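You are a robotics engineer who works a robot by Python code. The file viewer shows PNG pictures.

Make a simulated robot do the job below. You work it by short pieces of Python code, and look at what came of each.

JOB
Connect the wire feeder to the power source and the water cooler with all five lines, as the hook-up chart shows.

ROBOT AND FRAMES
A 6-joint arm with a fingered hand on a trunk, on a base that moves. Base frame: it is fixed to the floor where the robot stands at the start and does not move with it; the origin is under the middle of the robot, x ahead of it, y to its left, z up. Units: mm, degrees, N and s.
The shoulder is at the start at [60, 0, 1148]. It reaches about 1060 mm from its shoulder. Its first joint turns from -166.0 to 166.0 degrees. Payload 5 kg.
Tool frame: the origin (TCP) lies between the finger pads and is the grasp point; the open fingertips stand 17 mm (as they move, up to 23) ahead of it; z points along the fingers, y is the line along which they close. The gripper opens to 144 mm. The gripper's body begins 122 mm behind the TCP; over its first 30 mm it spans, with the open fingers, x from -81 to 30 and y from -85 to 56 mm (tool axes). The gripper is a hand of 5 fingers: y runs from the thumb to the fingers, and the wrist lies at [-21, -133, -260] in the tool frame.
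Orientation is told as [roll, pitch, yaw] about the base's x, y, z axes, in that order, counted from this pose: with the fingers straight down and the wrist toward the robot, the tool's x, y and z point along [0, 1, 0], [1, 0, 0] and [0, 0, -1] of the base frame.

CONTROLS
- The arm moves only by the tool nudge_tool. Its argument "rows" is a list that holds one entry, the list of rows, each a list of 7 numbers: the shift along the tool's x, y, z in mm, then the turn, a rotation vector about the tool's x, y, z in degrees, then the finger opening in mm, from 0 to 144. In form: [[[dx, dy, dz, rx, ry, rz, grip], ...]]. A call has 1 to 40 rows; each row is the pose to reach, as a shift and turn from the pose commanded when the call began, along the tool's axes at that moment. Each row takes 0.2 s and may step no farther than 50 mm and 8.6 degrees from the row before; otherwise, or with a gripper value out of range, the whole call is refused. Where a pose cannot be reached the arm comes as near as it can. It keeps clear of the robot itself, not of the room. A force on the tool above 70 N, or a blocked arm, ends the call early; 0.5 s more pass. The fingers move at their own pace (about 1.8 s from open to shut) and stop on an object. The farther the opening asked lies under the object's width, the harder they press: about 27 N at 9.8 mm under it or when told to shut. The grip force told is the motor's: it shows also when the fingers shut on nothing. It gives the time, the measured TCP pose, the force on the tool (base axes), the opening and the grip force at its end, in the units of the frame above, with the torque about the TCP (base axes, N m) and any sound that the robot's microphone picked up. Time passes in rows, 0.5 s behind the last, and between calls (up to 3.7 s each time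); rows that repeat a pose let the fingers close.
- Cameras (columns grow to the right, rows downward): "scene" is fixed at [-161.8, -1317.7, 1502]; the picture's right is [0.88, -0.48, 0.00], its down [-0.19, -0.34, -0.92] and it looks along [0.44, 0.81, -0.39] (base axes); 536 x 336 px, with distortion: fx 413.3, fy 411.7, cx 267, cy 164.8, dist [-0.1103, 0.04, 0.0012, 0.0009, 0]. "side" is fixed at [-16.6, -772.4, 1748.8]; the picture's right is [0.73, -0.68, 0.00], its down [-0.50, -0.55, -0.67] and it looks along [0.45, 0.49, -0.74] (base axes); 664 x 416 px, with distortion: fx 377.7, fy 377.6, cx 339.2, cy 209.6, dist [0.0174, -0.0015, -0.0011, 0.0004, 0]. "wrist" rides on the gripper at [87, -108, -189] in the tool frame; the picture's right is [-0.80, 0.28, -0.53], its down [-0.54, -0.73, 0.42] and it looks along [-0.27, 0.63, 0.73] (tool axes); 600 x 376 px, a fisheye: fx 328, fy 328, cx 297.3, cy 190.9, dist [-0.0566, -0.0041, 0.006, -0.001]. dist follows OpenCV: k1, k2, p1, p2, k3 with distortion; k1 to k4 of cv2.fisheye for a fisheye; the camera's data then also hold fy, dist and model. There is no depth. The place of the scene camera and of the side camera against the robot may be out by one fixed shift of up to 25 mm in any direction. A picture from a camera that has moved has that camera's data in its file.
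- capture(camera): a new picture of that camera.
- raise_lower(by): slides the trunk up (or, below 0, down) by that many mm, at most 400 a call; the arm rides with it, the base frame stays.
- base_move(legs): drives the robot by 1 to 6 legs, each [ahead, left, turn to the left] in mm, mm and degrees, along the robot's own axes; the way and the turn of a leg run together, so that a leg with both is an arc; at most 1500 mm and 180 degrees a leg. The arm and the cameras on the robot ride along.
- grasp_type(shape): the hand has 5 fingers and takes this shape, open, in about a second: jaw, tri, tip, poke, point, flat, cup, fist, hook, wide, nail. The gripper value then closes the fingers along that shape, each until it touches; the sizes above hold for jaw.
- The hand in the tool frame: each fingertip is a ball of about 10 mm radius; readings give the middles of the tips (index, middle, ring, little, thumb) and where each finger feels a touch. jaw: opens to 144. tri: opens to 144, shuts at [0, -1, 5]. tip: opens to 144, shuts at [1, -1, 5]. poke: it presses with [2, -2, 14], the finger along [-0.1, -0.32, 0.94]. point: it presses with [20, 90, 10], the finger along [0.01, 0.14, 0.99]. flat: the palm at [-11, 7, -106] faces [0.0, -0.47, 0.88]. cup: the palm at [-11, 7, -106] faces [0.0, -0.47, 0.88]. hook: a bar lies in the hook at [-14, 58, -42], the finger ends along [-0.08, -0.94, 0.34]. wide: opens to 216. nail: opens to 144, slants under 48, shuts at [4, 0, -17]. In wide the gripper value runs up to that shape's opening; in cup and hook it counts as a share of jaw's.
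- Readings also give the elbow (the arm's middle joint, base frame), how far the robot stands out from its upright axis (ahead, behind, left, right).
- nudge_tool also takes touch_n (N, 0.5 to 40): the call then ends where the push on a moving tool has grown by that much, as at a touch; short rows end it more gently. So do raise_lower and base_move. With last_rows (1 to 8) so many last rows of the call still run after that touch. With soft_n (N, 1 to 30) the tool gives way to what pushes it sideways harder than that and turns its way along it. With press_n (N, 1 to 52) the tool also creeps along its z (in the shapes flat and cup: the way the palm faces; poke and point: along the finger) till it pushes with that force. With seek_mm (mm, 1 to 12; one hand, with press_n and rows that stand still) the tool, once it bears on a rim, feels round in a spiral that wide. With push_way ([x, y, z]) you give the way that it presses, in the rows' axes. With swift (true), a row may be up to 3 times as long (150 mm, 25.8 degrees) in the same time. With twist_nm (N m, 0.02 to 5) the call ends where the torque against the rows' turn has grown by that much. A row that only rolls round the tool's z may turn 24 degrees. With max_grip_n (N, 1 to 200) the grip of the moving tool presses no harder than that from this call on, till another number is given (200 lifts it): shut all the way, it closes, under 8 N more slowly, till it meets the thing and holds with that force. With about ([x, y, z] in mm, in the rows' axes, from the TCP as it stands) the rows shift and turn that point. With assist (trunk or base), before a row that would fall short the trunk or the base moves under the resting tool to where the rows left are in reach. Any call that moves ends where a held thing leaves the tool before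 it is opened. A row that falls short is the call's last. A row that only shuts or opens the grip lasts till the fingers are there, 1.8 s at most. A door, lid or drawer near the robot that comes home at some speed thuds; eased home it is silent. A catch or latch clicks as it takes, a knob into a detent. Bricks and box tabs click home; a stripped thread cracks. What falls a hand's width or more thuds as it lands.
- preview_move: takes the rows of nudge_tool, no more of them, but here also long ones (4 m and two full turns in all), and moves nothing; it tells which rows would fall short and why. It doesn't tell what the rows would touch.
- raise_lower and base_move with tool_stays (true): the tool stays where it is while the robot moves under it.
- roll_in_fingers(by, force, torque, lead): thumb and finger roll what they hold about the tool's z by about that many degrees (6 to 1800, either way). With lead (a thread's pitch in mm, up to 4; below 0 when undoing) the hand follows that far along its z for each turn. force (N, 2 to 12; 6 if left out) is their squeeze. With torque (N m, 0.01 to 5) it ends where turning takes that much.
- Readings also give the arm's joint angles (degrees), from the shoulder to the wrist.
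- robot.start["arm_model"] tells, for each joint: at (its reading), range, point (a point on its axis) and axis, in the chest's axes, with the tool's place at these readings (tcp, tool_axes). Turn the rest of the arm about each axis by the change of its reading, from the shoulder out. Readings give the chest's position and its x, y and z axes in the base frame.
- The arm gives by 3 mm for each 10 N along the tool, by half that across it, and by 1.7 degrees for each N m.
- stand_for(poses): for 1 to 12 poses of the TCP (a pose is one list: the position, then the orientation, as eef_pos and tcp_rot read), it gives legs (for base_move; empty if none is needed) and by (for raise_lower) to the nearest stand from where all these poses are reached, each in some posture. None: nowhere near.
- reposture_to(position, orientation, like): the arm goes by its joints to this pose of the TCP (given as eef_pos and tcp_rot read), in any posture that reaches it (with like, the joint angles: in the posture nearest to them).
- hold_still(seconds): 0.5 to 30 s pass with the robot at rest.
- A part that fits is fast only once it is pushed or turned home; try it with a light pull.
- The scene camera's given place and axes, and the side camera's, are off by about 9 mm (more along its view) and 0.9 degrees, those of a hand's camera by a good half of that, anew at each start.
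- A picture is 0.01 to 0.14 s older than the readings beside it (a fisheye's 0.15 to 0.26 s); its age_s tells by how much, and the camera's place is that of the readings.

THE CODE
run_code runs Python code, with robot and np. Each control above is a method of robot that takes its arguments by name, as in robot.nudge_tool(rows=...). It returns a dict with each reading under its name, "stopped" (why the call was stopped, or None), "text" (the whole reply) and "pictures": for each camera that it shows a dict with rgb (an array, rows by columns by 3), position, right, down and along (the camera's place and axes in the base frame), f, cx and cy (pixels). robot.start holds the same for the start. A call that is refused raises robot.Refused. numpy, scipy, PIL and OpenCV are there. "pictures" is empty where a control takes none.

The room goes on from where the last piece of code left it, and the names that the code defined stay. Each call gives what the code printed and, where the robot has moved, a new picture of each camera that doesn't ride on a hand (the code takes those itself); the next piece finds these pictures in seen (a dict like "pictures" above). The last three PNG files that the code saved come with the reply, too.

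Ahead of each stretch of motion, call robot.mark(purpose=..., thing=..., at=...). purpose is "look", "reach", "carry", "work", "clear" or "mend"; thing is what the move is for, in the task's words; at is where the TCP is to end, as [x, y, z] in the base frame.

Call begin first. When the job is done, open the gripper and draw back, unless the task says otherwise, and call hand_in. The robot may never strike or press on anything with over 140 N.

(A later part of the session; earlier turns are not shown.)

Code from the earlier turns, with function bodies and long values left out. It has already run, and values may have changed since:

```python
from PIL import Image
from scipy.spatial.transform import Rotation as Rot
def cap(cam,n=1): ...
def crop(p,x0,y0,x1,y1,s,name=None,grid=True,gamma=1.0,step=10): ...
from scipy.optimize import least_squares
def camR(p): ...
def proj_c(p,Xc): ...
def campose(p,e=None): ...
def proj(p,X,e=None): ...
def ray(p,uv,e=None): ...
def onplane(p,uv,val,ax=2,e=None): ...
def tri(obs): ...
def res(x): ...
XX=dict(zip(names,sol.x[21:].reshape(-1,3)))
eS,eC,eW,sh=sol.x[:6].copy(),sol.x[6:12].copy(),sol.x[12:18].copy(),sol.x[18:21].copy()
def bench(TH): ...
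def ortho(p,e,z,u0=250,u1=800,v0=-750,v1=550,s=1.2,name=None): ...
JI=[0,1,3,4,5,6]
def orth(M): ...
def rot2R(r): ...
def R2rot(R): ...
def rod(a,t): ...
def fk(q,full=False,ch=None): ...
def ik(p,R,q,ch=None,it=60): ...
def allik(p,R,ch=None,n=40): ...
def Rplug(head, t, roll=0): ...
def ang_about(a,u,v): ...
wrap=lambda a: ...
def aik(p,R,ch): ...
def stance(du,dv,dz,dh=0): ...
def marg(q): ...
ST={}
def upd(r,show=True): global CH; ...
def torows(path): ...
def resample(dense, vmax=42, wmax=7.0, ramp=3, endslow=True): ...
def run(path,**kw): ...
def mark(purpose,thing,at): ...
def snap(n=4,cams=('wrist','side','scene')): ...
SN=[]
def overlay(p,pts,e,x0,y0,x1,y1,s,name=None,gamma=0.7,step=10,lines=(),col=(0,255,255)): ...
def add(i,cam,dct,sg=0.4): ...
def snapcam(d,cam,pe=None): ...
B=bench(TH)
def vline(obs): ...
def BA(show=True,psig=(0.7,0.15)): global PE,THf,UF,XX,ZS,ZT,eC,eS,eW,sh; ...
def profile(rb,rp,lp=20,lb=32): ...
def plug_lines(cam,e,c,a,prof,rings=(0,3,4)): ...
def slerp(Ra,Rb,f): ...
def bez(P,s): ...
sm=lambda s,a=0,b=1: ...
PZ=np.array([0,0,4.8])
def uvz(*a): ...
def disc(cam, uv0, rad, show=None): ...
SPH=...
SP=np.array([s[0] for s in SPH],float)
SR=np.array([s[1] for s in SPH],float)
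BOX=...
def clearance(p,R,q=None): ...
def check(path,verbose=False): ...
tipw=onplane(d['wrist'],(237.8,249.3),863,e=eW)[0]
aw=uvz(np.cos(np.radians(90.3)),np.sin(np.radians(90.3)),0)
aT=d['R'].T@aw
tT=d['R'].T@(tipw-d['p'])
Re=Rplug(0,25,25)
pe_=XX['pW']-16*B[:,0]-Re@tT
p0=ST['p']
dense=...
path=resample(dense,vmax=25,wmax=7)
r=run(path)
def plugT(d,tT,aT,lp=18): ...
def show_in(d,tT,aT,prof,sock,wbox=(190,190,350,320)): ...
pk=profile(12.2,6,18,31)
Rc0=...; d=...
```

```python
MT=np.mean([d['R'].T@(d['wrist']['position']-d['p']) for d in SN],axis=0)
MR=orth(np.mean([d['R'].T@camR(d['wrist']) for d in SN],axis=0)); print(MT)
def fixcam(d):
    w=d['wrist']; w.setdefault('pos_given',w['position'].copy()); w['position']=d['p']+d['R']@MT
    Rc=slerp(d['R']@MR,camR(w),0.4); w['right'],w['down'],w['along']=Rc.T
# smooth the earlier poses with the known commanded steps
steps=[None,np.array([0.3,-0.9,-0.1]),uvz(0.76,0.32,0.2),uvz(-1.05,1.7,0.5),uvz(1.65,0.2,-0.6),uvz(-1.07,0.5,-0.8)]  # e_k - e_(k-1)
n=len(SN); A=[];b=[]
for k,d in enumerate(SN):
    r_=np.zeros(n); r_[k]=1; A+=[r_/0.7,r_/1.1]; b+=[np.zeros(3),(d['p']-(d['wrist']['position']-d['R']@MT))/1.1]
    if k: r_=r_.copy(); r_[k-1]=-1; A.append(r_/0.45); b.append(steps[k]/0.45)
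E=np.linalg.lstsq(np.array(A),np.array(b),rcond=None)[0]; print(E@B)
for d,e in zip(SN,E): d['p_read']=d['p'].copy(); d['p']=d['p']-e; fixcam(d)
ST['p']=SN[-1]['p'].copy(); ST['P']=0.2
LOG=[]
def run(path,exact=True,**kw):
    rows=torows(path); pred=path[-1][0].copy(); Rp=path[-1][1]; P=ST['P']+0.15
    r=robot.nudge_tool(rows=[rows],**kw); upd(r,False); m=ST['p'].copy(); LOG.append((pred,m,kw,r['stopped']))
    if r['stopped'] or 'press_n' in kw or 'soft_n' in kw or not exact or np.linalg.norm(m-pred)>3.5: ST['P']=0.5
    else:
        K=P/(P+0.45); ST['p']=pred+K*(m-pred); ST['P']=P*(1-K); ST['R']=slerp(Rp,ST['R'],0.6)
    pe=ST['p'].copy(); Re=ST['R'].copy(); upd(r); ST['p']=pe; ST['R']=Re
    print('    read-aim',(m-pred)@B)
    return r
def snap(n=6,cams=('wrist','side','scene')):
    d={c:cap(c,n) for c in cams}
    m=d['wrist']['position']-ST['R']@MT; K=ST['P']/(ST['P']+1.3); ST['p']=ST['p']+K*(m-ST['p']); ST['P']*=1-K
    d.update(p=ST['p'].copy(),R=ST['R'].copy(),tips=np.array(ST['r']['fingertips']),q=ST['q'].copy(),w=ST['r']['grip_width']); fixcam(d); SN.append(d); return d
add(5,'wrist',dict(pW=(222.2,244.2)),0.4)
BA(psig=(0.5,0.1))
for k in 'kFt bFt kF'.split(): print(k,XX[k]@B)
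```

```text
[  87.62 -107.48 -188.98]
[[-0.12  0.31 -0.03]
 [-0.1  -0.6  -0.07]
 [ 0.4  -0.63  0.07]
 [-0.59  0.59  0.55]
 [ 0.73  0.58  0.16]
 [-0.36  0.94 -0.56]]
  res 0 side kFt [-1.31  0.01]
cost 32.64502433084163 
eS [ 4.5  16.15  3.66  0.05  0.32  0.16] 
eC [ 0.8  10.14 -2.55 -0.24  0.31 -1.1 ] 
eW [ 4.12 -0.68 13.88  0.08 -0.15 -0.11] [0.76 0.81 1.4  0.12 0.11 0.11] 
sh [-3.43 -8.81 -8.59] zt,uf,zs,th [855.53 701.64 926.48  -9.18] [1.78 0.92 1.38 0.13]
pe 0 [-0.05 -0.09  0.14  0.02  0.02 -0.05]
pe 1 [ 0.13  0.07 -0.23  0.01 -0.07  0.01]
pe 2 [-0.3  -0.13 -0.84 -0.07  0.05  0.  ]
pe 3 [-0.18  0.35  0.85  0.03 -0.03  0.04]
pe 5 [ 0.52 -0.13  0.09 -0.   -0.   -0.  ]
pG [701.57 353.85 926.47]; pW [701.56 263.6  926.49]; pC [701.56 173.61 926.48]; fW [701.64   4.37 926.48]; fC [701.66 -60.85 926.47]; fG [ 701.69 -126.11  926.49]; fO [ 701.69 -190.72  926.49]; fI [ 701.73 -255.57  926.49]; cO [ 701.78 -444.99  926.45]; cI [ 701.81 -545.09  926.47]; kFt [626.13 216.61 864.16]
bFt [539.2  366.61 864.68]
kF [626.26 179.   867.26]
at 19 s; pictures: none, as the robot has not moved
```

```python
def tool_ray(d,uv):
    t,v=ray(d['wrist'],uv,eW); return d['R'].T@(t-d['p']), v@d['R']
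def inhand(d,uv_tip,uv_back,pitch=25,zc=6.5,yc=0.5,verbose=True):
    # plug axis lies in the plane of the two rays; pitch (about tool y) is given; depth from the pinch point
    t,v=tool_ray(d,[uv_tip,uv_back]); n=np.cross(v[0],v[1]); n/=np.linalg.norm(n)
    a=np.array([np.cos(np.radians(pitch)),0,np.sin(np.radians(pitch))]); a[1]=-(a@n)/n[1]; a/=np.linalg.norm(a)
    f=lambda lam:(lambda T:T-a*(T[0]-0.8)/a[0])(t+lam*v[0])
    s=least_squares(lambda x:(f(x[0])[1:]-[yc,zc])/[0.7,1.0],[230]); T=t+s.x[0]*v[0]
    if verbose: print('tip',T,'axis',a,'yaw %.1f'%np.degrees(np.arcsin(a[1])),'at pinch',f(s.x[0]))
    return T,a
def offset(d,tT,aT,sock,uv):
    S=onplane(d['wrist'],uv,ZS,e=eW)[0]; T=d['p']+d['R']@tT; a=d['R']@aT
    print('socket seen',S@B,'model',XX[sock]@B,'tip',T@B,'axis',a@B,'sock-tip',(S-T)@B); return S
d=SN[5]
tT,aT=inhand(d,(237.8,249.3),(305,273))
S=offset(d,tT,aT,'pW',(222.2,244.2))
show_in(d,tT,aT,pk,'pW')
```

```text
tip [32.89  0.71 21.34] axis [0.91 0.   0.42] yaw 0.1 at pinch [0.8  0.64 6.37]
socket seen [700.86 263.67 926.48] model [701.56 263.6  926.49] tip [689.2  263.14 925.94] axis [ 1. -0. -0.] sock-tip [11.66  0.53  0.54]
at 19 s; pictures: a.png, b.png
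```

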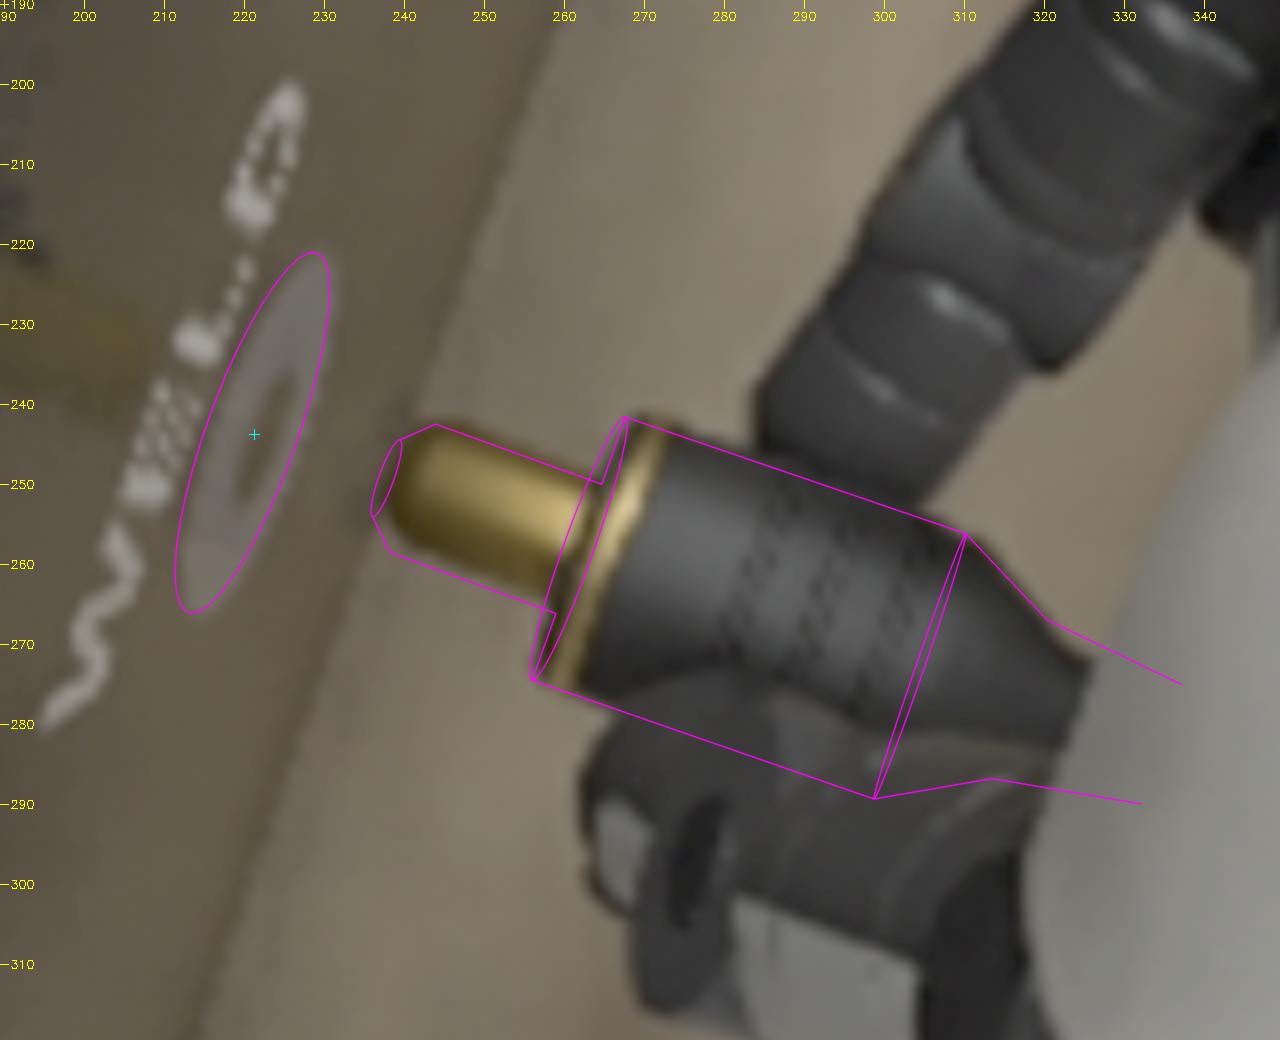

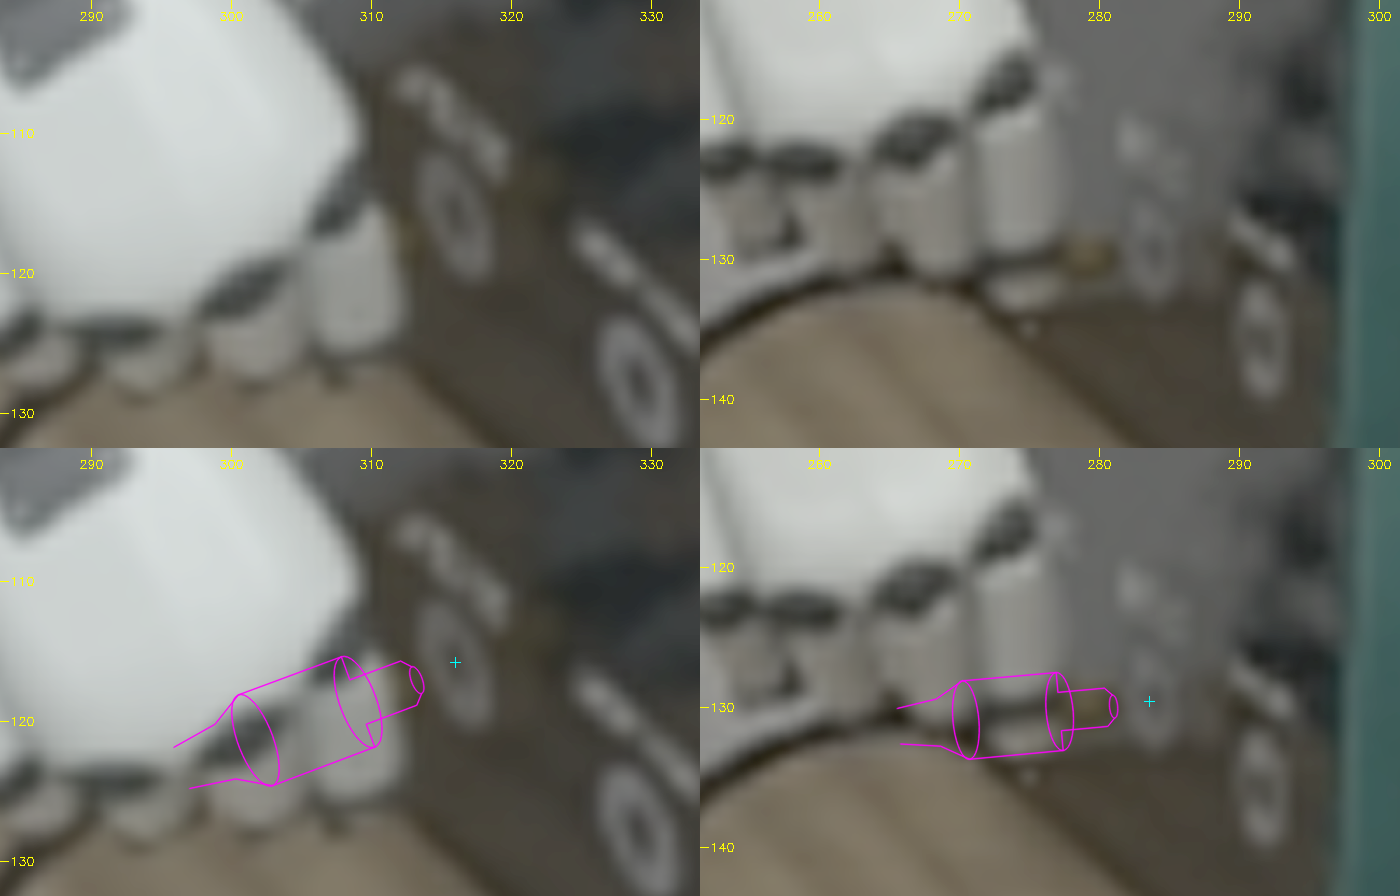

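```python
p0,Ra=ST['p'].copy(),ST['R'].copy()
path=[(p0+uvz(s,0.5*min(1,s/8),0.3*min(1,s/8)),Ra,0) for s in (4,8,11,14,17,20,23,26,28,30)]
mark('work','black line, left plug into power source WELD',path[-1][0])
r=run(path,touch_n=10); print((ST['p']-p0)@B, r['text'][-300:])
d=snap(); show_in(d,tT,aT,pk,'pW')
```

```text
t 20.8 uvz [675.44 261.76 932.5 ] q [-20.  19.  73. -50.  94. 107.] F(uvz) [-9.32 -0.6  -1.7 ] M [-0.02  0.05  0.05] w 26.4 gf 27.3 chestz 846.7  
    {'touch': [[0.1, 14.0, 4.9], None, None, None, [-0.6, -11.7, 4.3]], "joints allow a turn about the tool's z of": [110.0, -340.0]}
    read-aim [-4.93 -0.2   1.04]
[25.07  0.3   1.34] ints allow a turn about the tool's z of: [110.0, -340.0]
trunk travel left (down, up): [-257.0, 333.0]
robot x, y, heading: [0.6, 2.4, -0.0]
stands out: [730.0, 319.0, 319.0, 319.0]
chest position: [0.3, 0.4, 846.7]
chest axes: [[1.0, 0.0001, -0.0006], [-0.0001, 1.0, -0.0008], [0.0006, 0.0008, 1.0]]
at 21 s; pictures: scene, side, a.png, b.png
```

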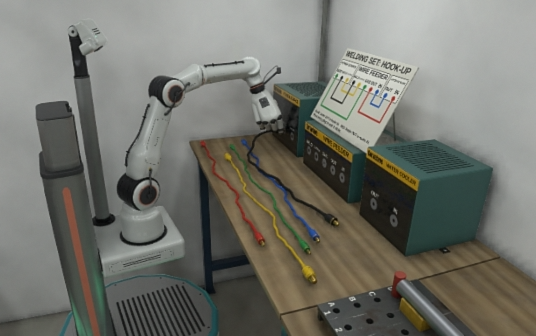

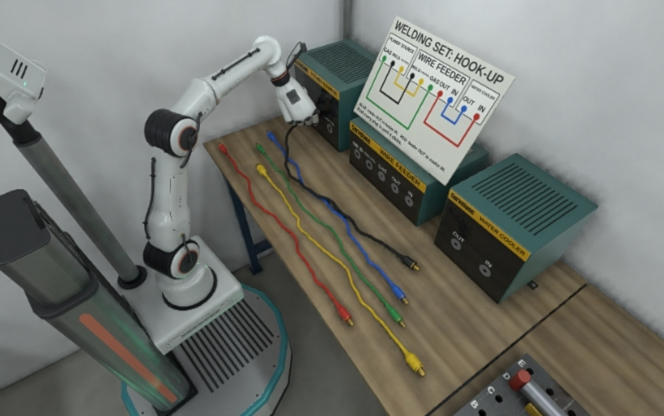

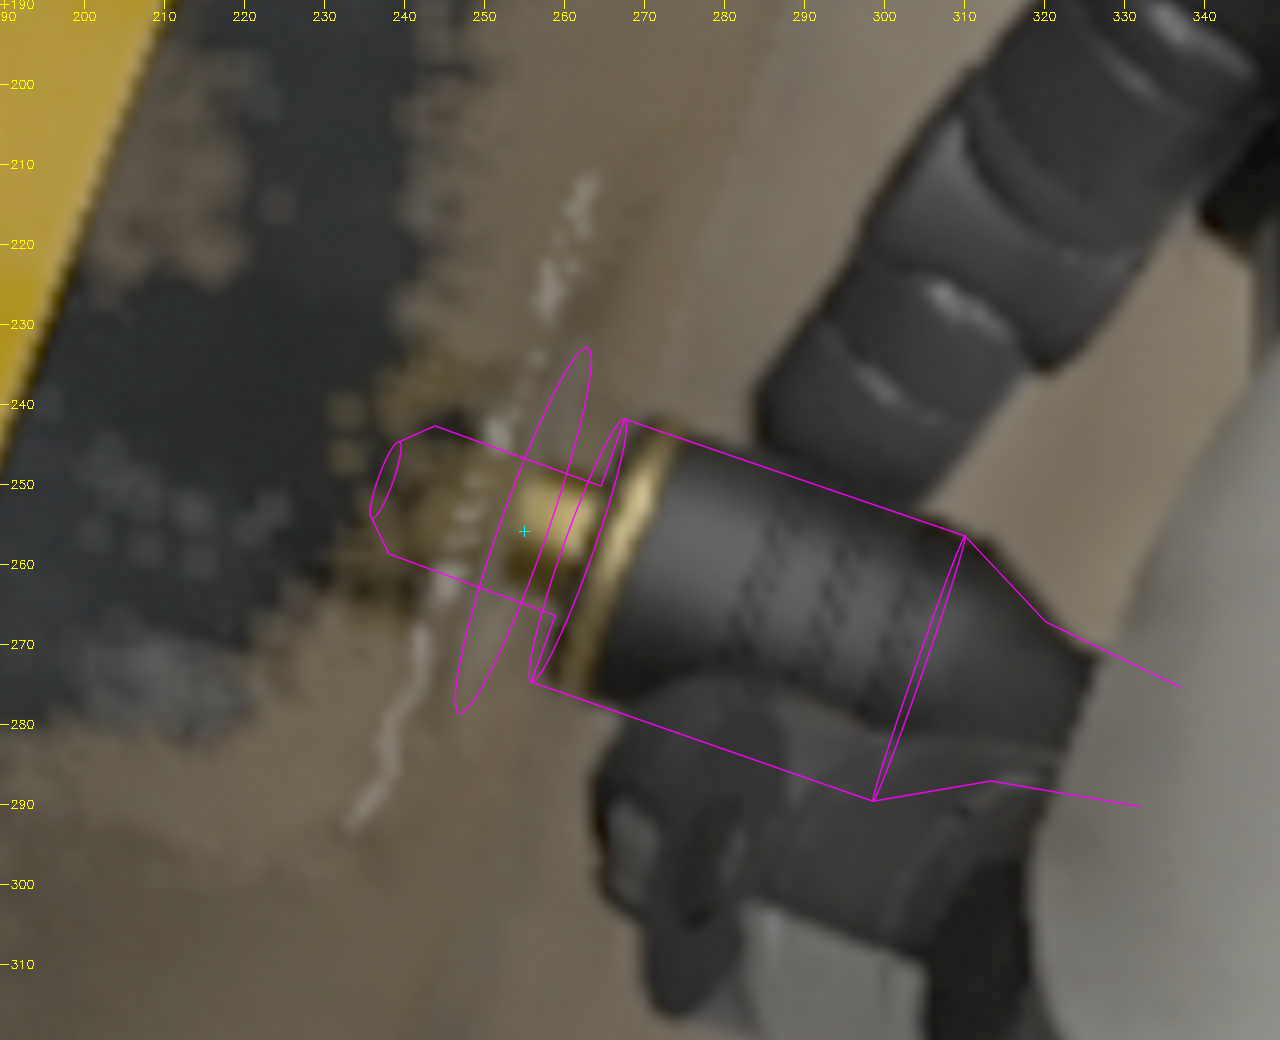

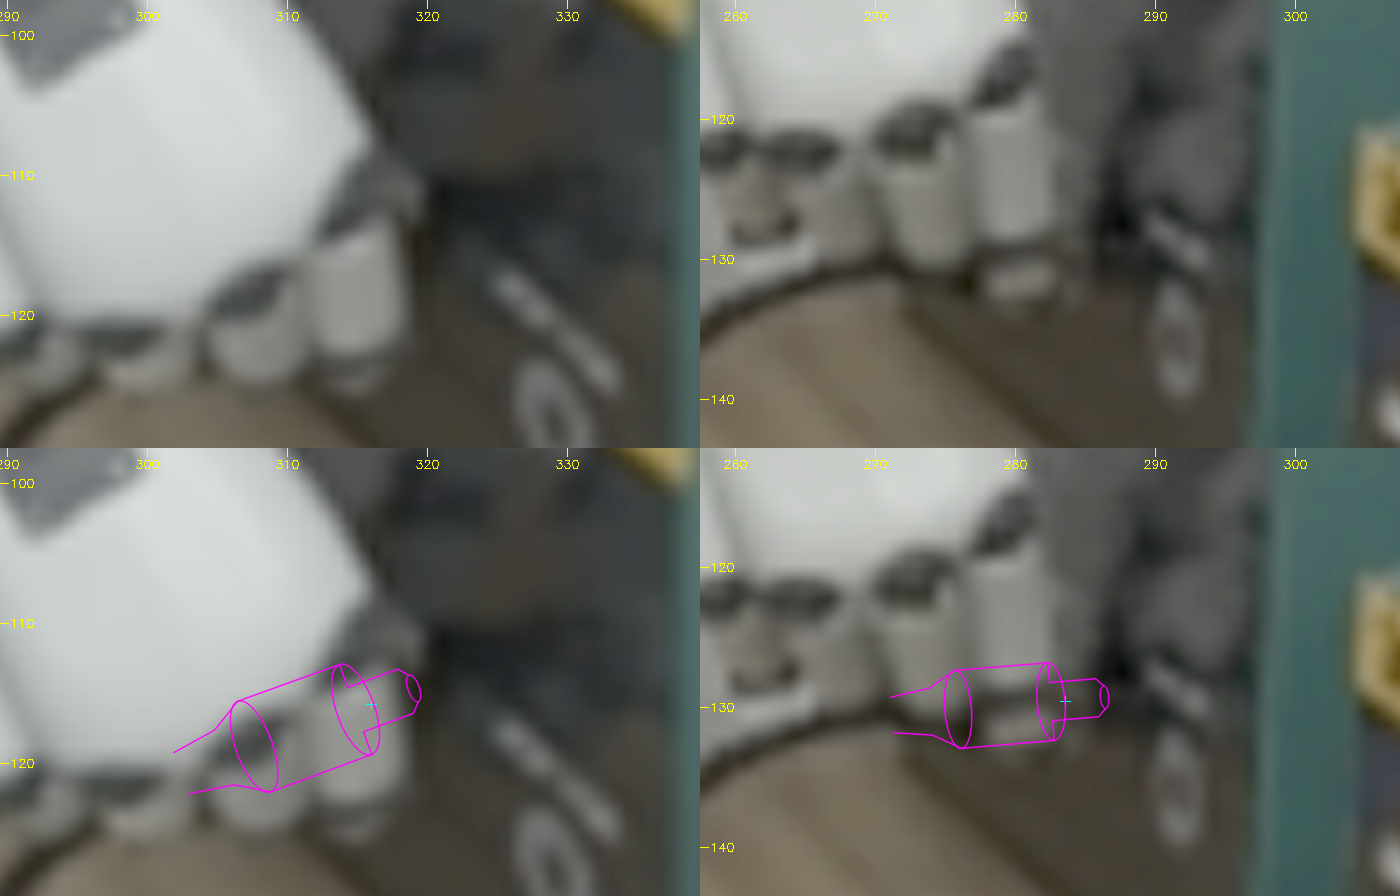

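```python
def press(n,rows=6,**kw):
    p0=ST['p'].copy(); way=(ST['R'].T@B[:,0]).round(4).tolist()
    r=upd(robot.nudge_tool(rows=[[[0,0,0,0,0,0,0]]*rows],press_n=n,push_way=way,**kw)); ST['P']=0.5
    print('    moved',(ST['p']-p0)@B, r['text'].split('chest axes')[1][60:]); return r
r=press(24)
d=snap(); crop(d['wrist'],190,190,350,320,8,'a.png',gamma=0.6)
```

```text
t 22.4 uvz [682.36 261.56 932.1 ] q [-20.  20.  71. -50.  94. 106.] F(uvz) [-17.19  -1.47  -0.4 ] M [-0.02  0.11 -0.01] w 26.4 gf 27.1 chestz 847.0  
    {'mean force': [-14.88, 0.2, -1.0], 'touch': [[-0.1, 14.2, 5.0], None, None, None, [-2.3, -11.3, 3.8]], "joints allow a turn about the tool's z of": [110.0, -340.0], 'heard': 'snap'}
    moved [ 6.61 -0.39 -0.  ]  0.0009, 1.0]]
heard: snap
at 22 s; pictures: scene, side, a.png
```

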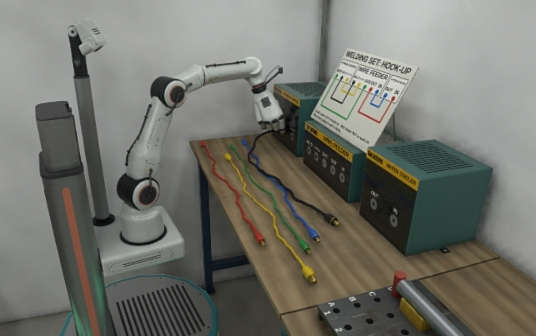

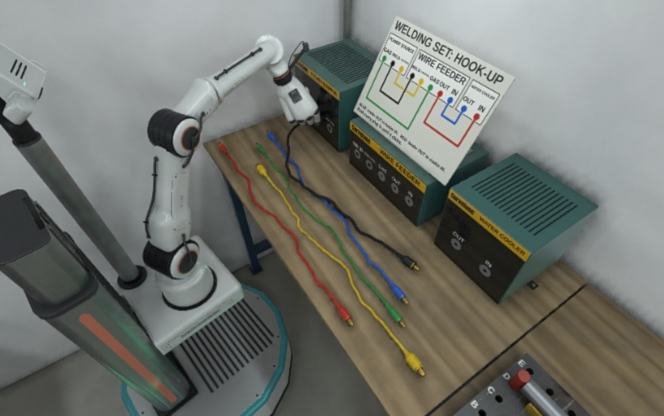

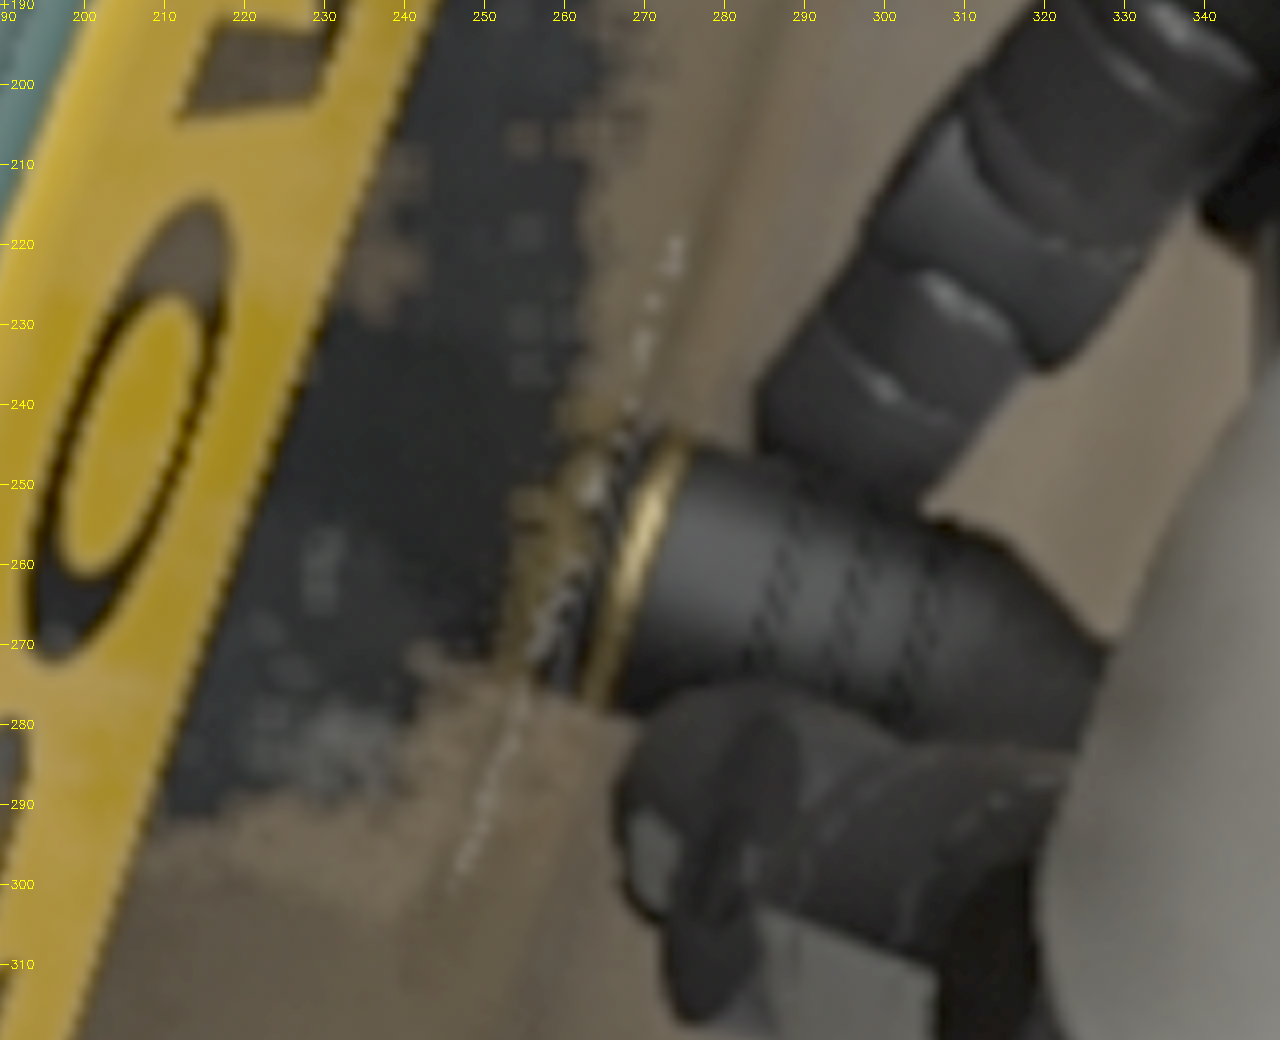

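```python
def rel(shifts,grips,**kw):
    p0=ST['p'].copy(); rows=[[*map(float,(ST['R'].T@uvz(*s)).round(2)),0,0,0,float(g)] for s,g in zip(shifts,grips)]
    r=upd(robot.nudge_tool(rows=[rows],**kw)); ST['P']=0.5; print('    moved',(ST['p']-p0)@B); return r
mark('work','black line, left plug: light pull',ST['p']+uvz(-3,0,0))
r=rel([(-5,0,0),(-9,0,0),(-12,0,0)],[0,0,0])
d=snap(); crop(d['wrist'],190,190,350,320,8,'a.png',gamma=0.6)
o=ortho(d['side'],eS,858,u0=280,u1=760,v0=-700,v1=460,s=1.3,name='b.png')
```

```text
t 23.3 uvz [681.13 261.67 932.6 ] q [-20.  19.  73. -50.  93. 107.] F(uvz) [ 5.87  1.26 -2.1 ] M [-0.01 -0.08  0.14] w 26.3 gf 27.2 chestz 845.8  
    {'touch': [[0.1, 13.8, 4.8], None, None, None, [0.5, -11.5, 3.6]], "joints allow a turn about the tool's z of": [110.0, -340.0]}
    moved [-1.42  0.12  0.43]
at 23 s; pictures: scene, side, a.png, b.png
```

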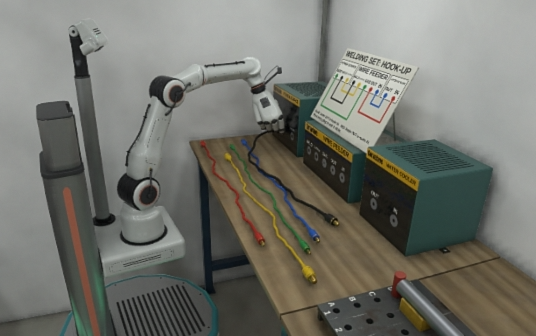

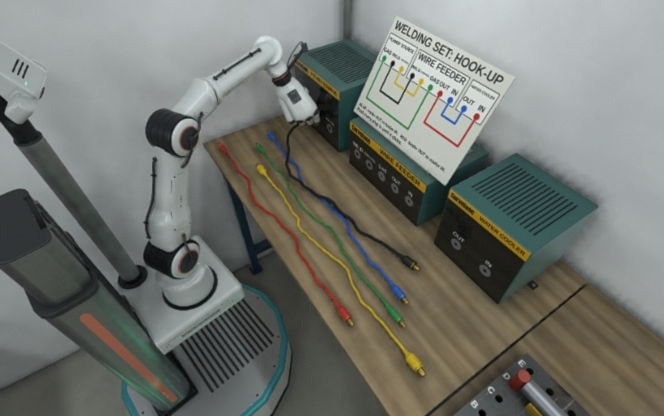

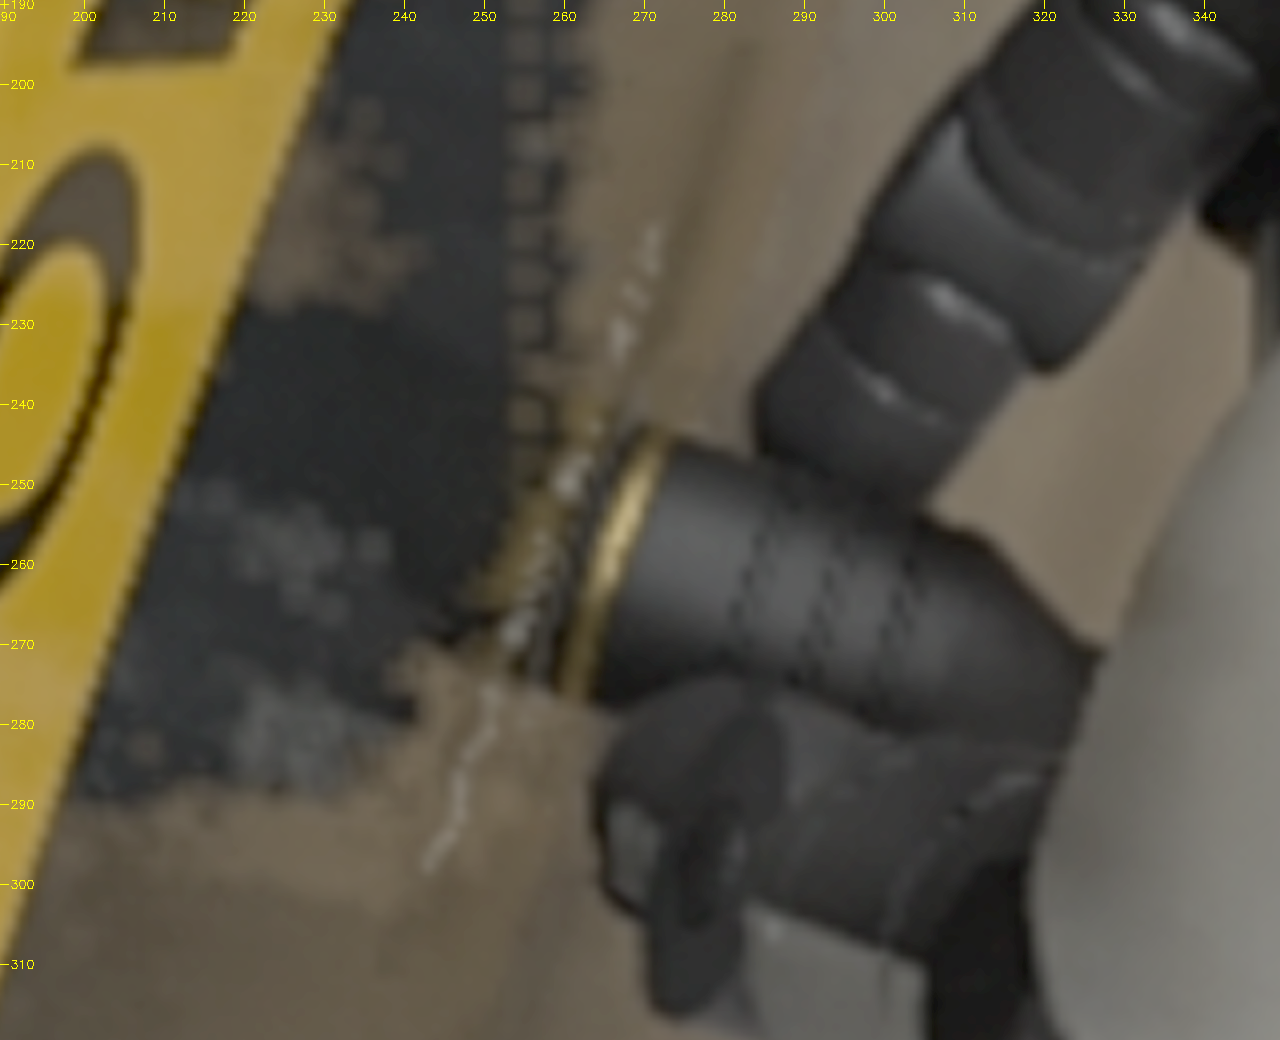

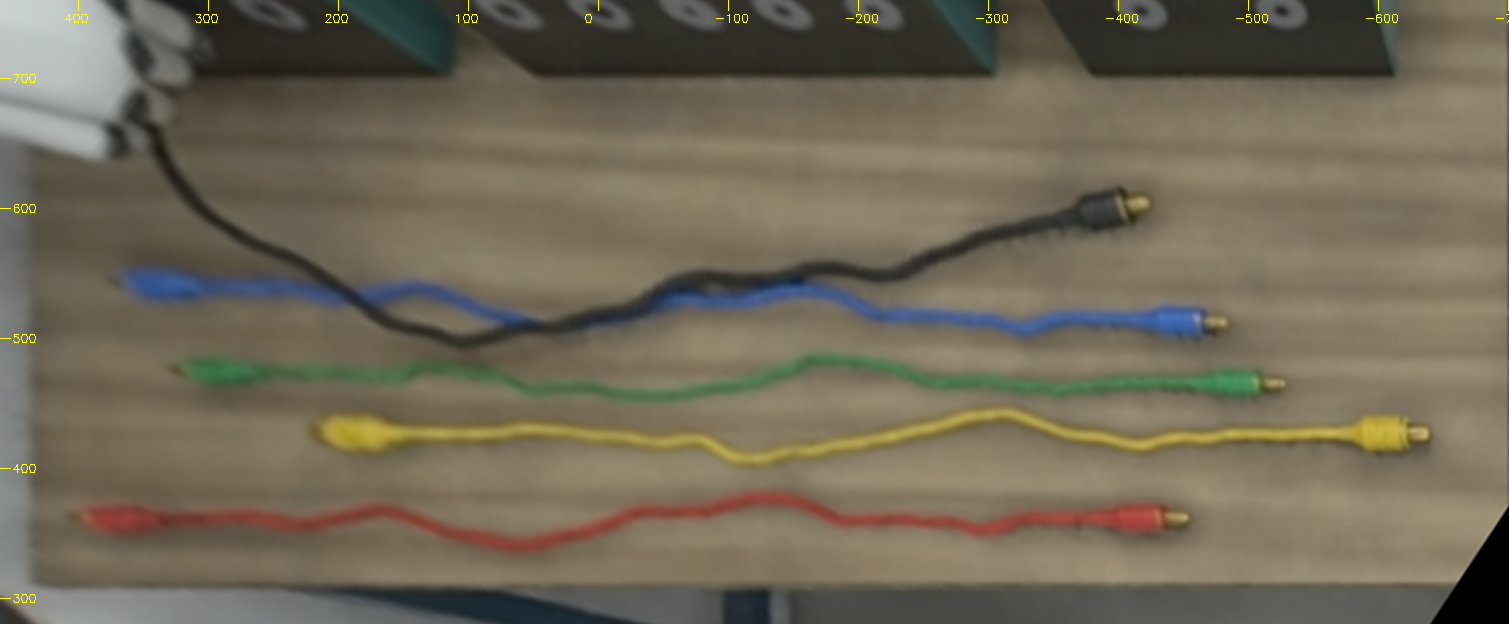

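```python
ZTAB=851.5
def grasp_pose(front,head,rb,back=17,t=25,roll=0,zpad=None):
    # front: bench (u,v) of the plug's collar; returns the TCP pose with the pads 'back' mm behind it
    h=np.radians(head); R=Rplug(head,t,roll)
    P=uvz(front[0]-back*np.cos(h),front[1]-back*np.sin(h),zpad or ZTAB+max(rb+1.5,12.7))
    return P-R@PZ,R
def leave_to(ph,hrt,roll0,g0,g1,t0=25,lift=70,mid=None,n=100,a=.15,b=.95,vmax=40):
    p0,Ra=ST['p'].copy(),ST['R'].copy(); up=-Rplug(0,0,roll0)[:,2]
    P=[p0,p0+up*lift+uvz(-25,0,0)]+(mid or [])+[ph+[0,0,45],ph]
    Rn=Rplug(0,t0,roll0); dense=[]
    for s in np.linspace(0,1,n):
        f=sm(s,a,b); R=Rplug(hrt[0]*f,t0+(hrt[1]-t0)*f,roll0+(hrt[2]-roll0)*sm(s,a,(a+b)/2+.2))
        dense.append((bez(P,s),slerp(Ra,Rn,sm(s,0,.2))@Rn.T@R,g0+(g1-g0)*sm(s,.3,.8)))
    return [(p0,Ra,g0)]+resample(dense,vmax=vmax,wmax=7.5)
print(onplane(SN[3]['wrist'],[(22.5,355.5),(34,368)],860,e=eW)@B, onplane(SN[2]['wrist'],[(96.5,362),(111,371)],860,e=eW)@B)
pg,Rg=grasp_pose((472,300),90,8.5)
ph=pg+uvz(0,-8,60)
path=leave_to(ph,(90,25,0),25,40,36,mid=[uvz(560,270,1000)]); check(path,True)
print(robot.preview_move(rows=[torows(path+[(pg,Rg,36)])])['text'])
```

```text
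[[473.33 323.46 860.  ]
 [472.58 309.53 860.  ]] [[473.07 327.82 860.  ]
 [473.57 308.29 860.  ]]
[681.33 261.79 932.57] [-20.  18.  73. -50.  93. 107.] {'power': 9}
[677.74 258.43 940.26] [-20.  18.  73. -50.  94. 106.] {'power': 12}
[664.67 252.94 957.18] [-20.  15.  74. -51.  96. 105.] {'power': 25}
[636.89 251.48 974.54] [-22.  11.  77. -53.  97. 102.] {'power': 53}
[617.39 253.16 980.55] [-23.   8.  81. -54.  96.  97.] {}
[602.05 255.13 983.16] [-24.   4.  85. -55.  93.  93.] {}
[588.35 257.15 984.25] [-25.   1.  88. -55.  90.  90.] {}
[575.58 259.14 984.34] [-26.  -2.  92. -54.  85.  86.] {}
[563.39 261.09 983.64] [-27.  -5.  96. -53.  81.  82.] {}
[551.58 262.98 982.23] [-27.  -8. 101. -52.  76.  79.] {}
[540.   264.8  980.14] [-27. -12. 105. -50.  70.  74.] {}
[528.54 266.53 977.29] [-26. -15. 108. -46.  64.  69.] {}
[517.09 268.17 973.56] [-25. -18. 112. -41.  58.  62.] {}
[505.51 269.71 968.64] [-23. -20. 115. -33.  53.  53.] {}
[493.63 271.12 961.85] [-20. -22. 117. -23.  49.  40.] {}
[482.17 272.26 952.19] [-17. -23. 119. -13.  46.  27.] {}
[473.37 272.91 937.55] [-16. -24. 122.  -7.  44.  20.] {}
[472.   272.97 928.55] [-16. -24. 123.  -7.  43.  20.] {}
rows 18 ik err 0.0 margin 24 maxstep 13 end q [-16. -24. 123.  -7.  43.  20.] {'power': 9, 'table': 62}
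every row is in reach
fingertips at the last pose, as now bent (base frame): [[527.0, 202.0, 866.0], [497.0, 158.0, 940.0], [489.0, 133.0, 938.0], [485.0, 116.0, 937.0], [489.0, 208.0, 866.0]]
at 23 s; pictures: scene, side
```

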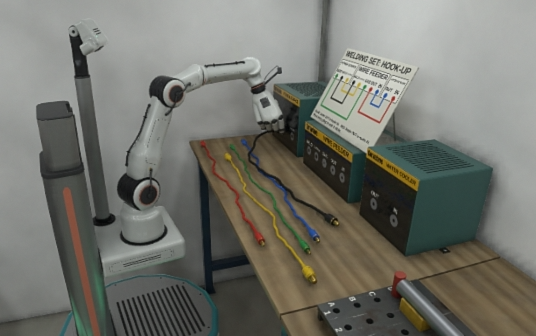

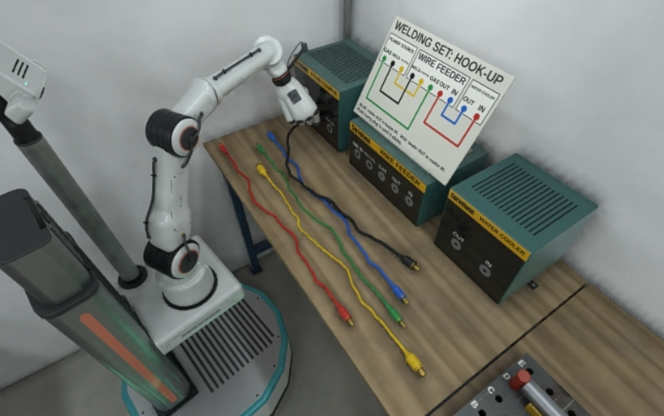

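```python
def release(thing,g,du=0):
    mark('clear',thing,ST['p']); return rel([(du,0,0)],[g])
release('black line, left plug',40,0)
pg,Rg=grasp_pose((473,309),90,8.5)
ph=pg+uvz(0,-6,55)
path=leave_to(ph,(90,25,0),25,40,36,mid=[uvz(560,275,1000)])[1:]; check(path)
mark('reach','green line, left plug',pg)
r=run(path)
d=snap(); crop(d['wrist'],0,0,600,376,2,'b.png',gamma=0.7,step=50)
pgn=profile(8.5,3.5,18,31)
overlay(d['wrist'],d['p']+d['tips']@d['R'].T,eW,200,210,350,330,8,'a.png',lines=plug_lines(d['wrist'],eW,uvz(473,309,860),B[:,1],pgn))
```

```text
t 26.2 uvz [681.24 262.19 932.4 ] q [-20.  19.  73. -50.  93. 107.] F(uvz) [-0.16  0.38  0.2 ] M [-0.02  0.01  0.01] w 39.7 gf 0.1 chestz 846.7  
    {'mean force': [0.07, -0.86, -0.37], "joints allow a turn about the tool's z of": [110.0, -340.0]}
    moved [-0.09  0.4  -0.17]
rows 17 ik err 0.0 margin 24 maxstep 13 end q [-18. -22. 123.  -8.  41.  23.] {'power': 12, 'table': 57}
t 30.1 uvz [469.76 283.86 924.  ] q [-18. -23. 123.  -8.  41.  24.] F(uvz) [-0.31  0.05 -0.8 ] M [ 0.04 -0.04  0.01] w 36.7 gf 0.0 chestz 845.8  
    {"joints allow a turn about the tool's z of": [210.0, -10.0]}
    read-aim [-3.24 -0.11  0.45]
at 30 s; pictures: scene, side, b.png, a.png
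```

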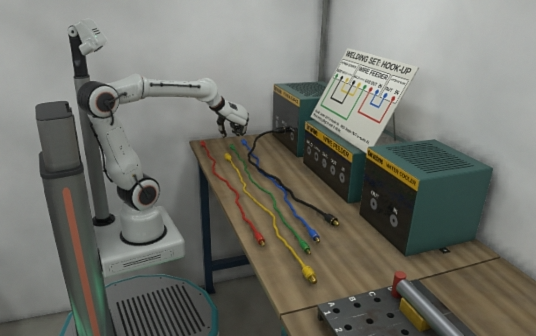

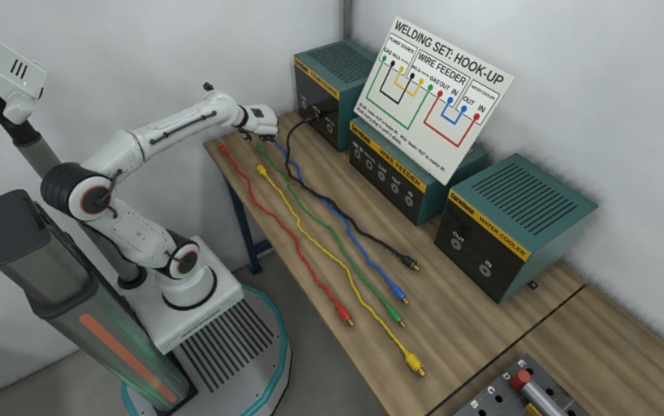

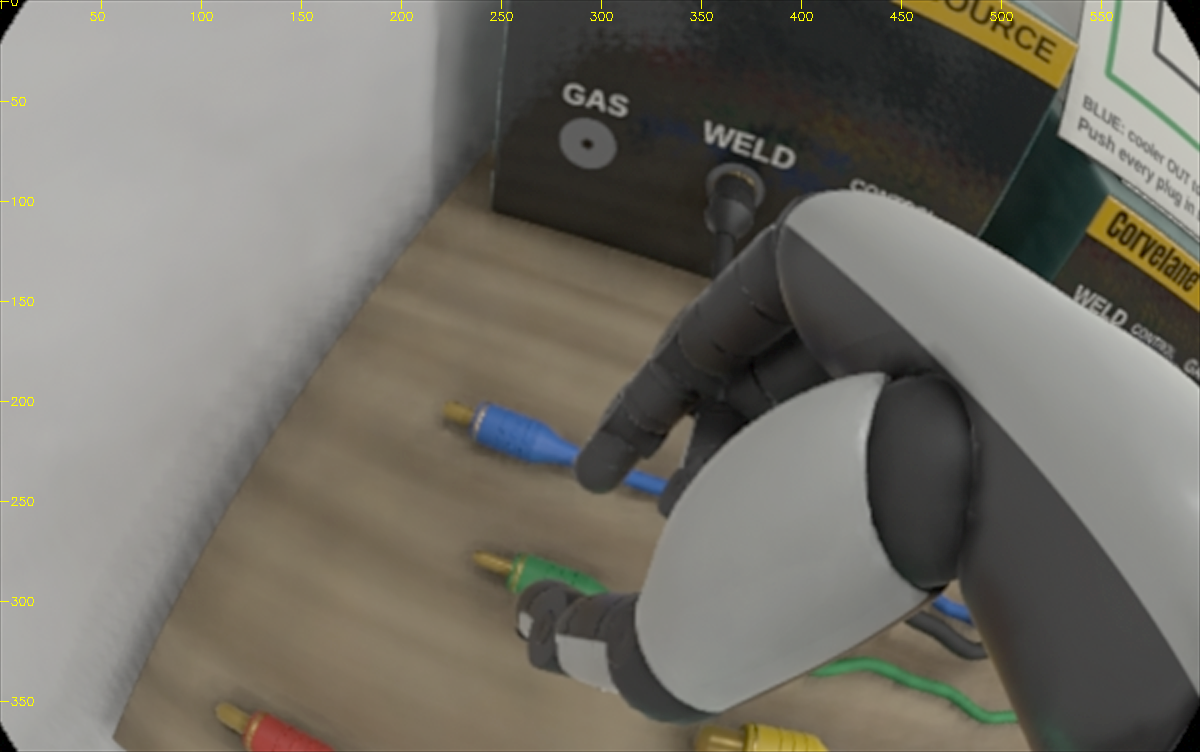

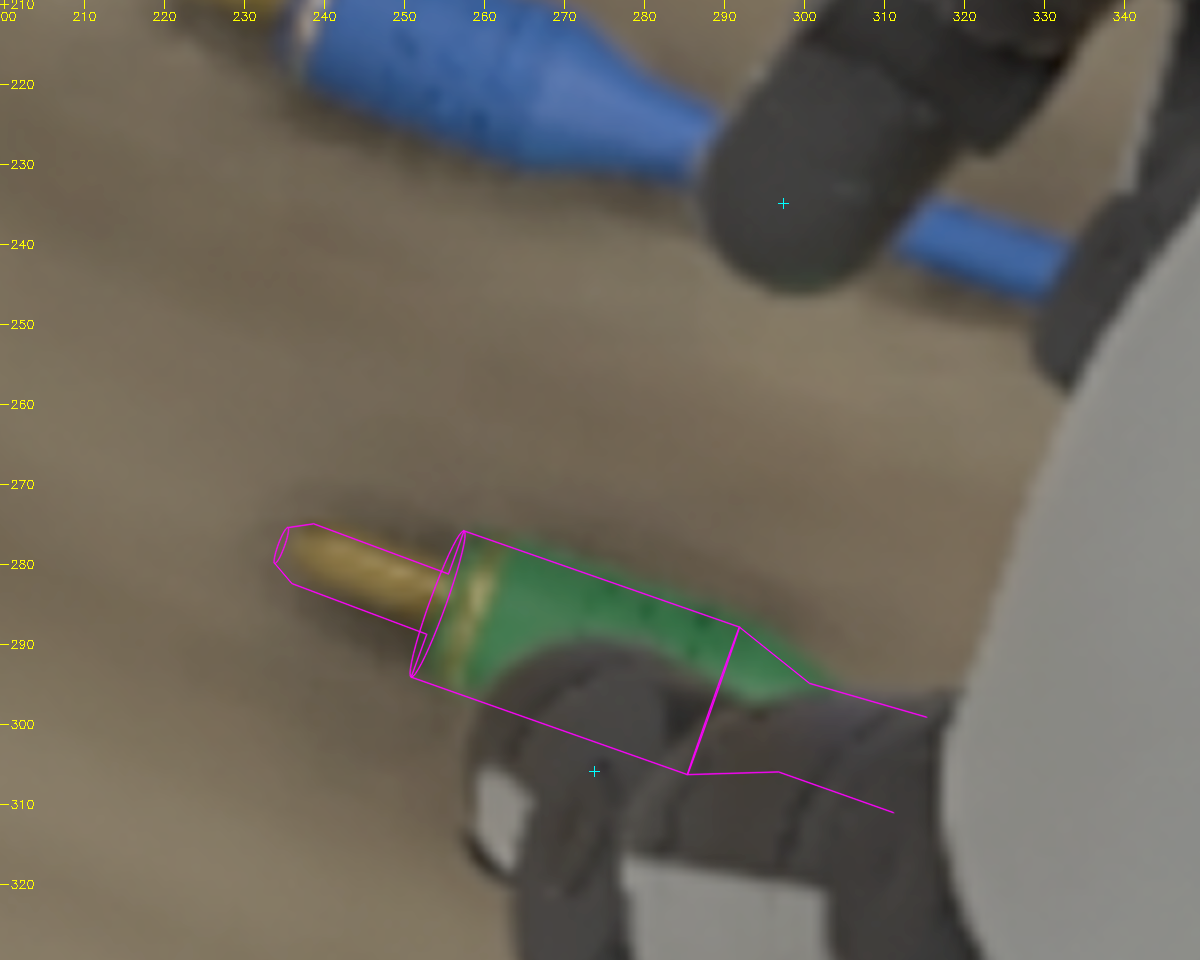

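```python
d=SN[-1]; print(d['p']@B)
u=disc(d['wrist'],(293.5,71.5),17); add(len(SN)-1,'wrist',dict(pG=u,bFt=(221.3,203.8)),0.4)
ST['p']=ST['p']+uvz(-0.8,0,0); d['p']=ST['p'].copy(); fixcam(d); ST['P']=0.5
def lying(d,uv_tip,uv_back,rb,lp=18):
    P=onplane(d['wrist'],[uv_tip,uv_back],ZTAB+rb,e=eW)@B; a=P[0]-P[1]; a/=np.linalg.norm(a); h=np.degrees(np.arctan2(a[1],a[0])); f=P[0]-lp*a
    print('front',f,'head %.1f'%h); return f,h
f,h=lying(d,(235.7,277.3),(258.5,285.5),9)
pg,Rg=grasp_pose(f,90,9,back=18)
def down_and_grip(pg,Rg,g):
    p0,Ra=ST['p'].copy(),ST['R'].copy()
    dense=[(bez([p0,pg+[0,0,max(20,(p0-pg)[2]*0.55)],pg],s),slerp(Ra,Rg,sm(s,0,.7)),g) for s in np.linspace(0,1,40)]
    path=resample(dense,vmax=26); check(path)
    return run(path+[(pg,Rg,0)])
r=down_and_grip(pg,Rg,36); print(r['fingertips'])
d=snap(); overlay(d['wrist'],d['p']+d['tips']@d['R'].T,eW,210,200,360,330,8,'a.png')
```

```text
[470.59 283.75 923.79]
disc [701.64 355.02 925.75] r 17.17 n 72 mad 0.08
front [472.67 308.22 860.5 ] head 90.7
rows 5 ik err 0.0 margin 18 maxstep 3 end q [-19. -20. 129.  -6.  32.  26.] {'table': 2}
t 33.2 uvz [470.63 287.85 868.4 ] q [-19. -20. 129.  -6.  32.  27.] F(uvz) [-1.02 -0.57  0.2 ] M [-0.04  0.    0.02] w 11.9 gf 26.6 chestz 845.8  
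    {'touch': [[-0.5, 6.1, 7.8], None, None, None, [-1.4, -10.3, 5.7]], "joints allow a turn about the tool's z of": [210.0, 0.0]}
    read-aim [-2.04 -0.35 -0.15]
[[1.6, 13.3, 4.8], [-12.3, -4.3, -76.0], [-34.4, -10.1, -85.9], [-50.7, -10.2, -95.6], [-0.2, -18.2, 4.4]]
at 33 s; pictures: scene, side, a.png
```

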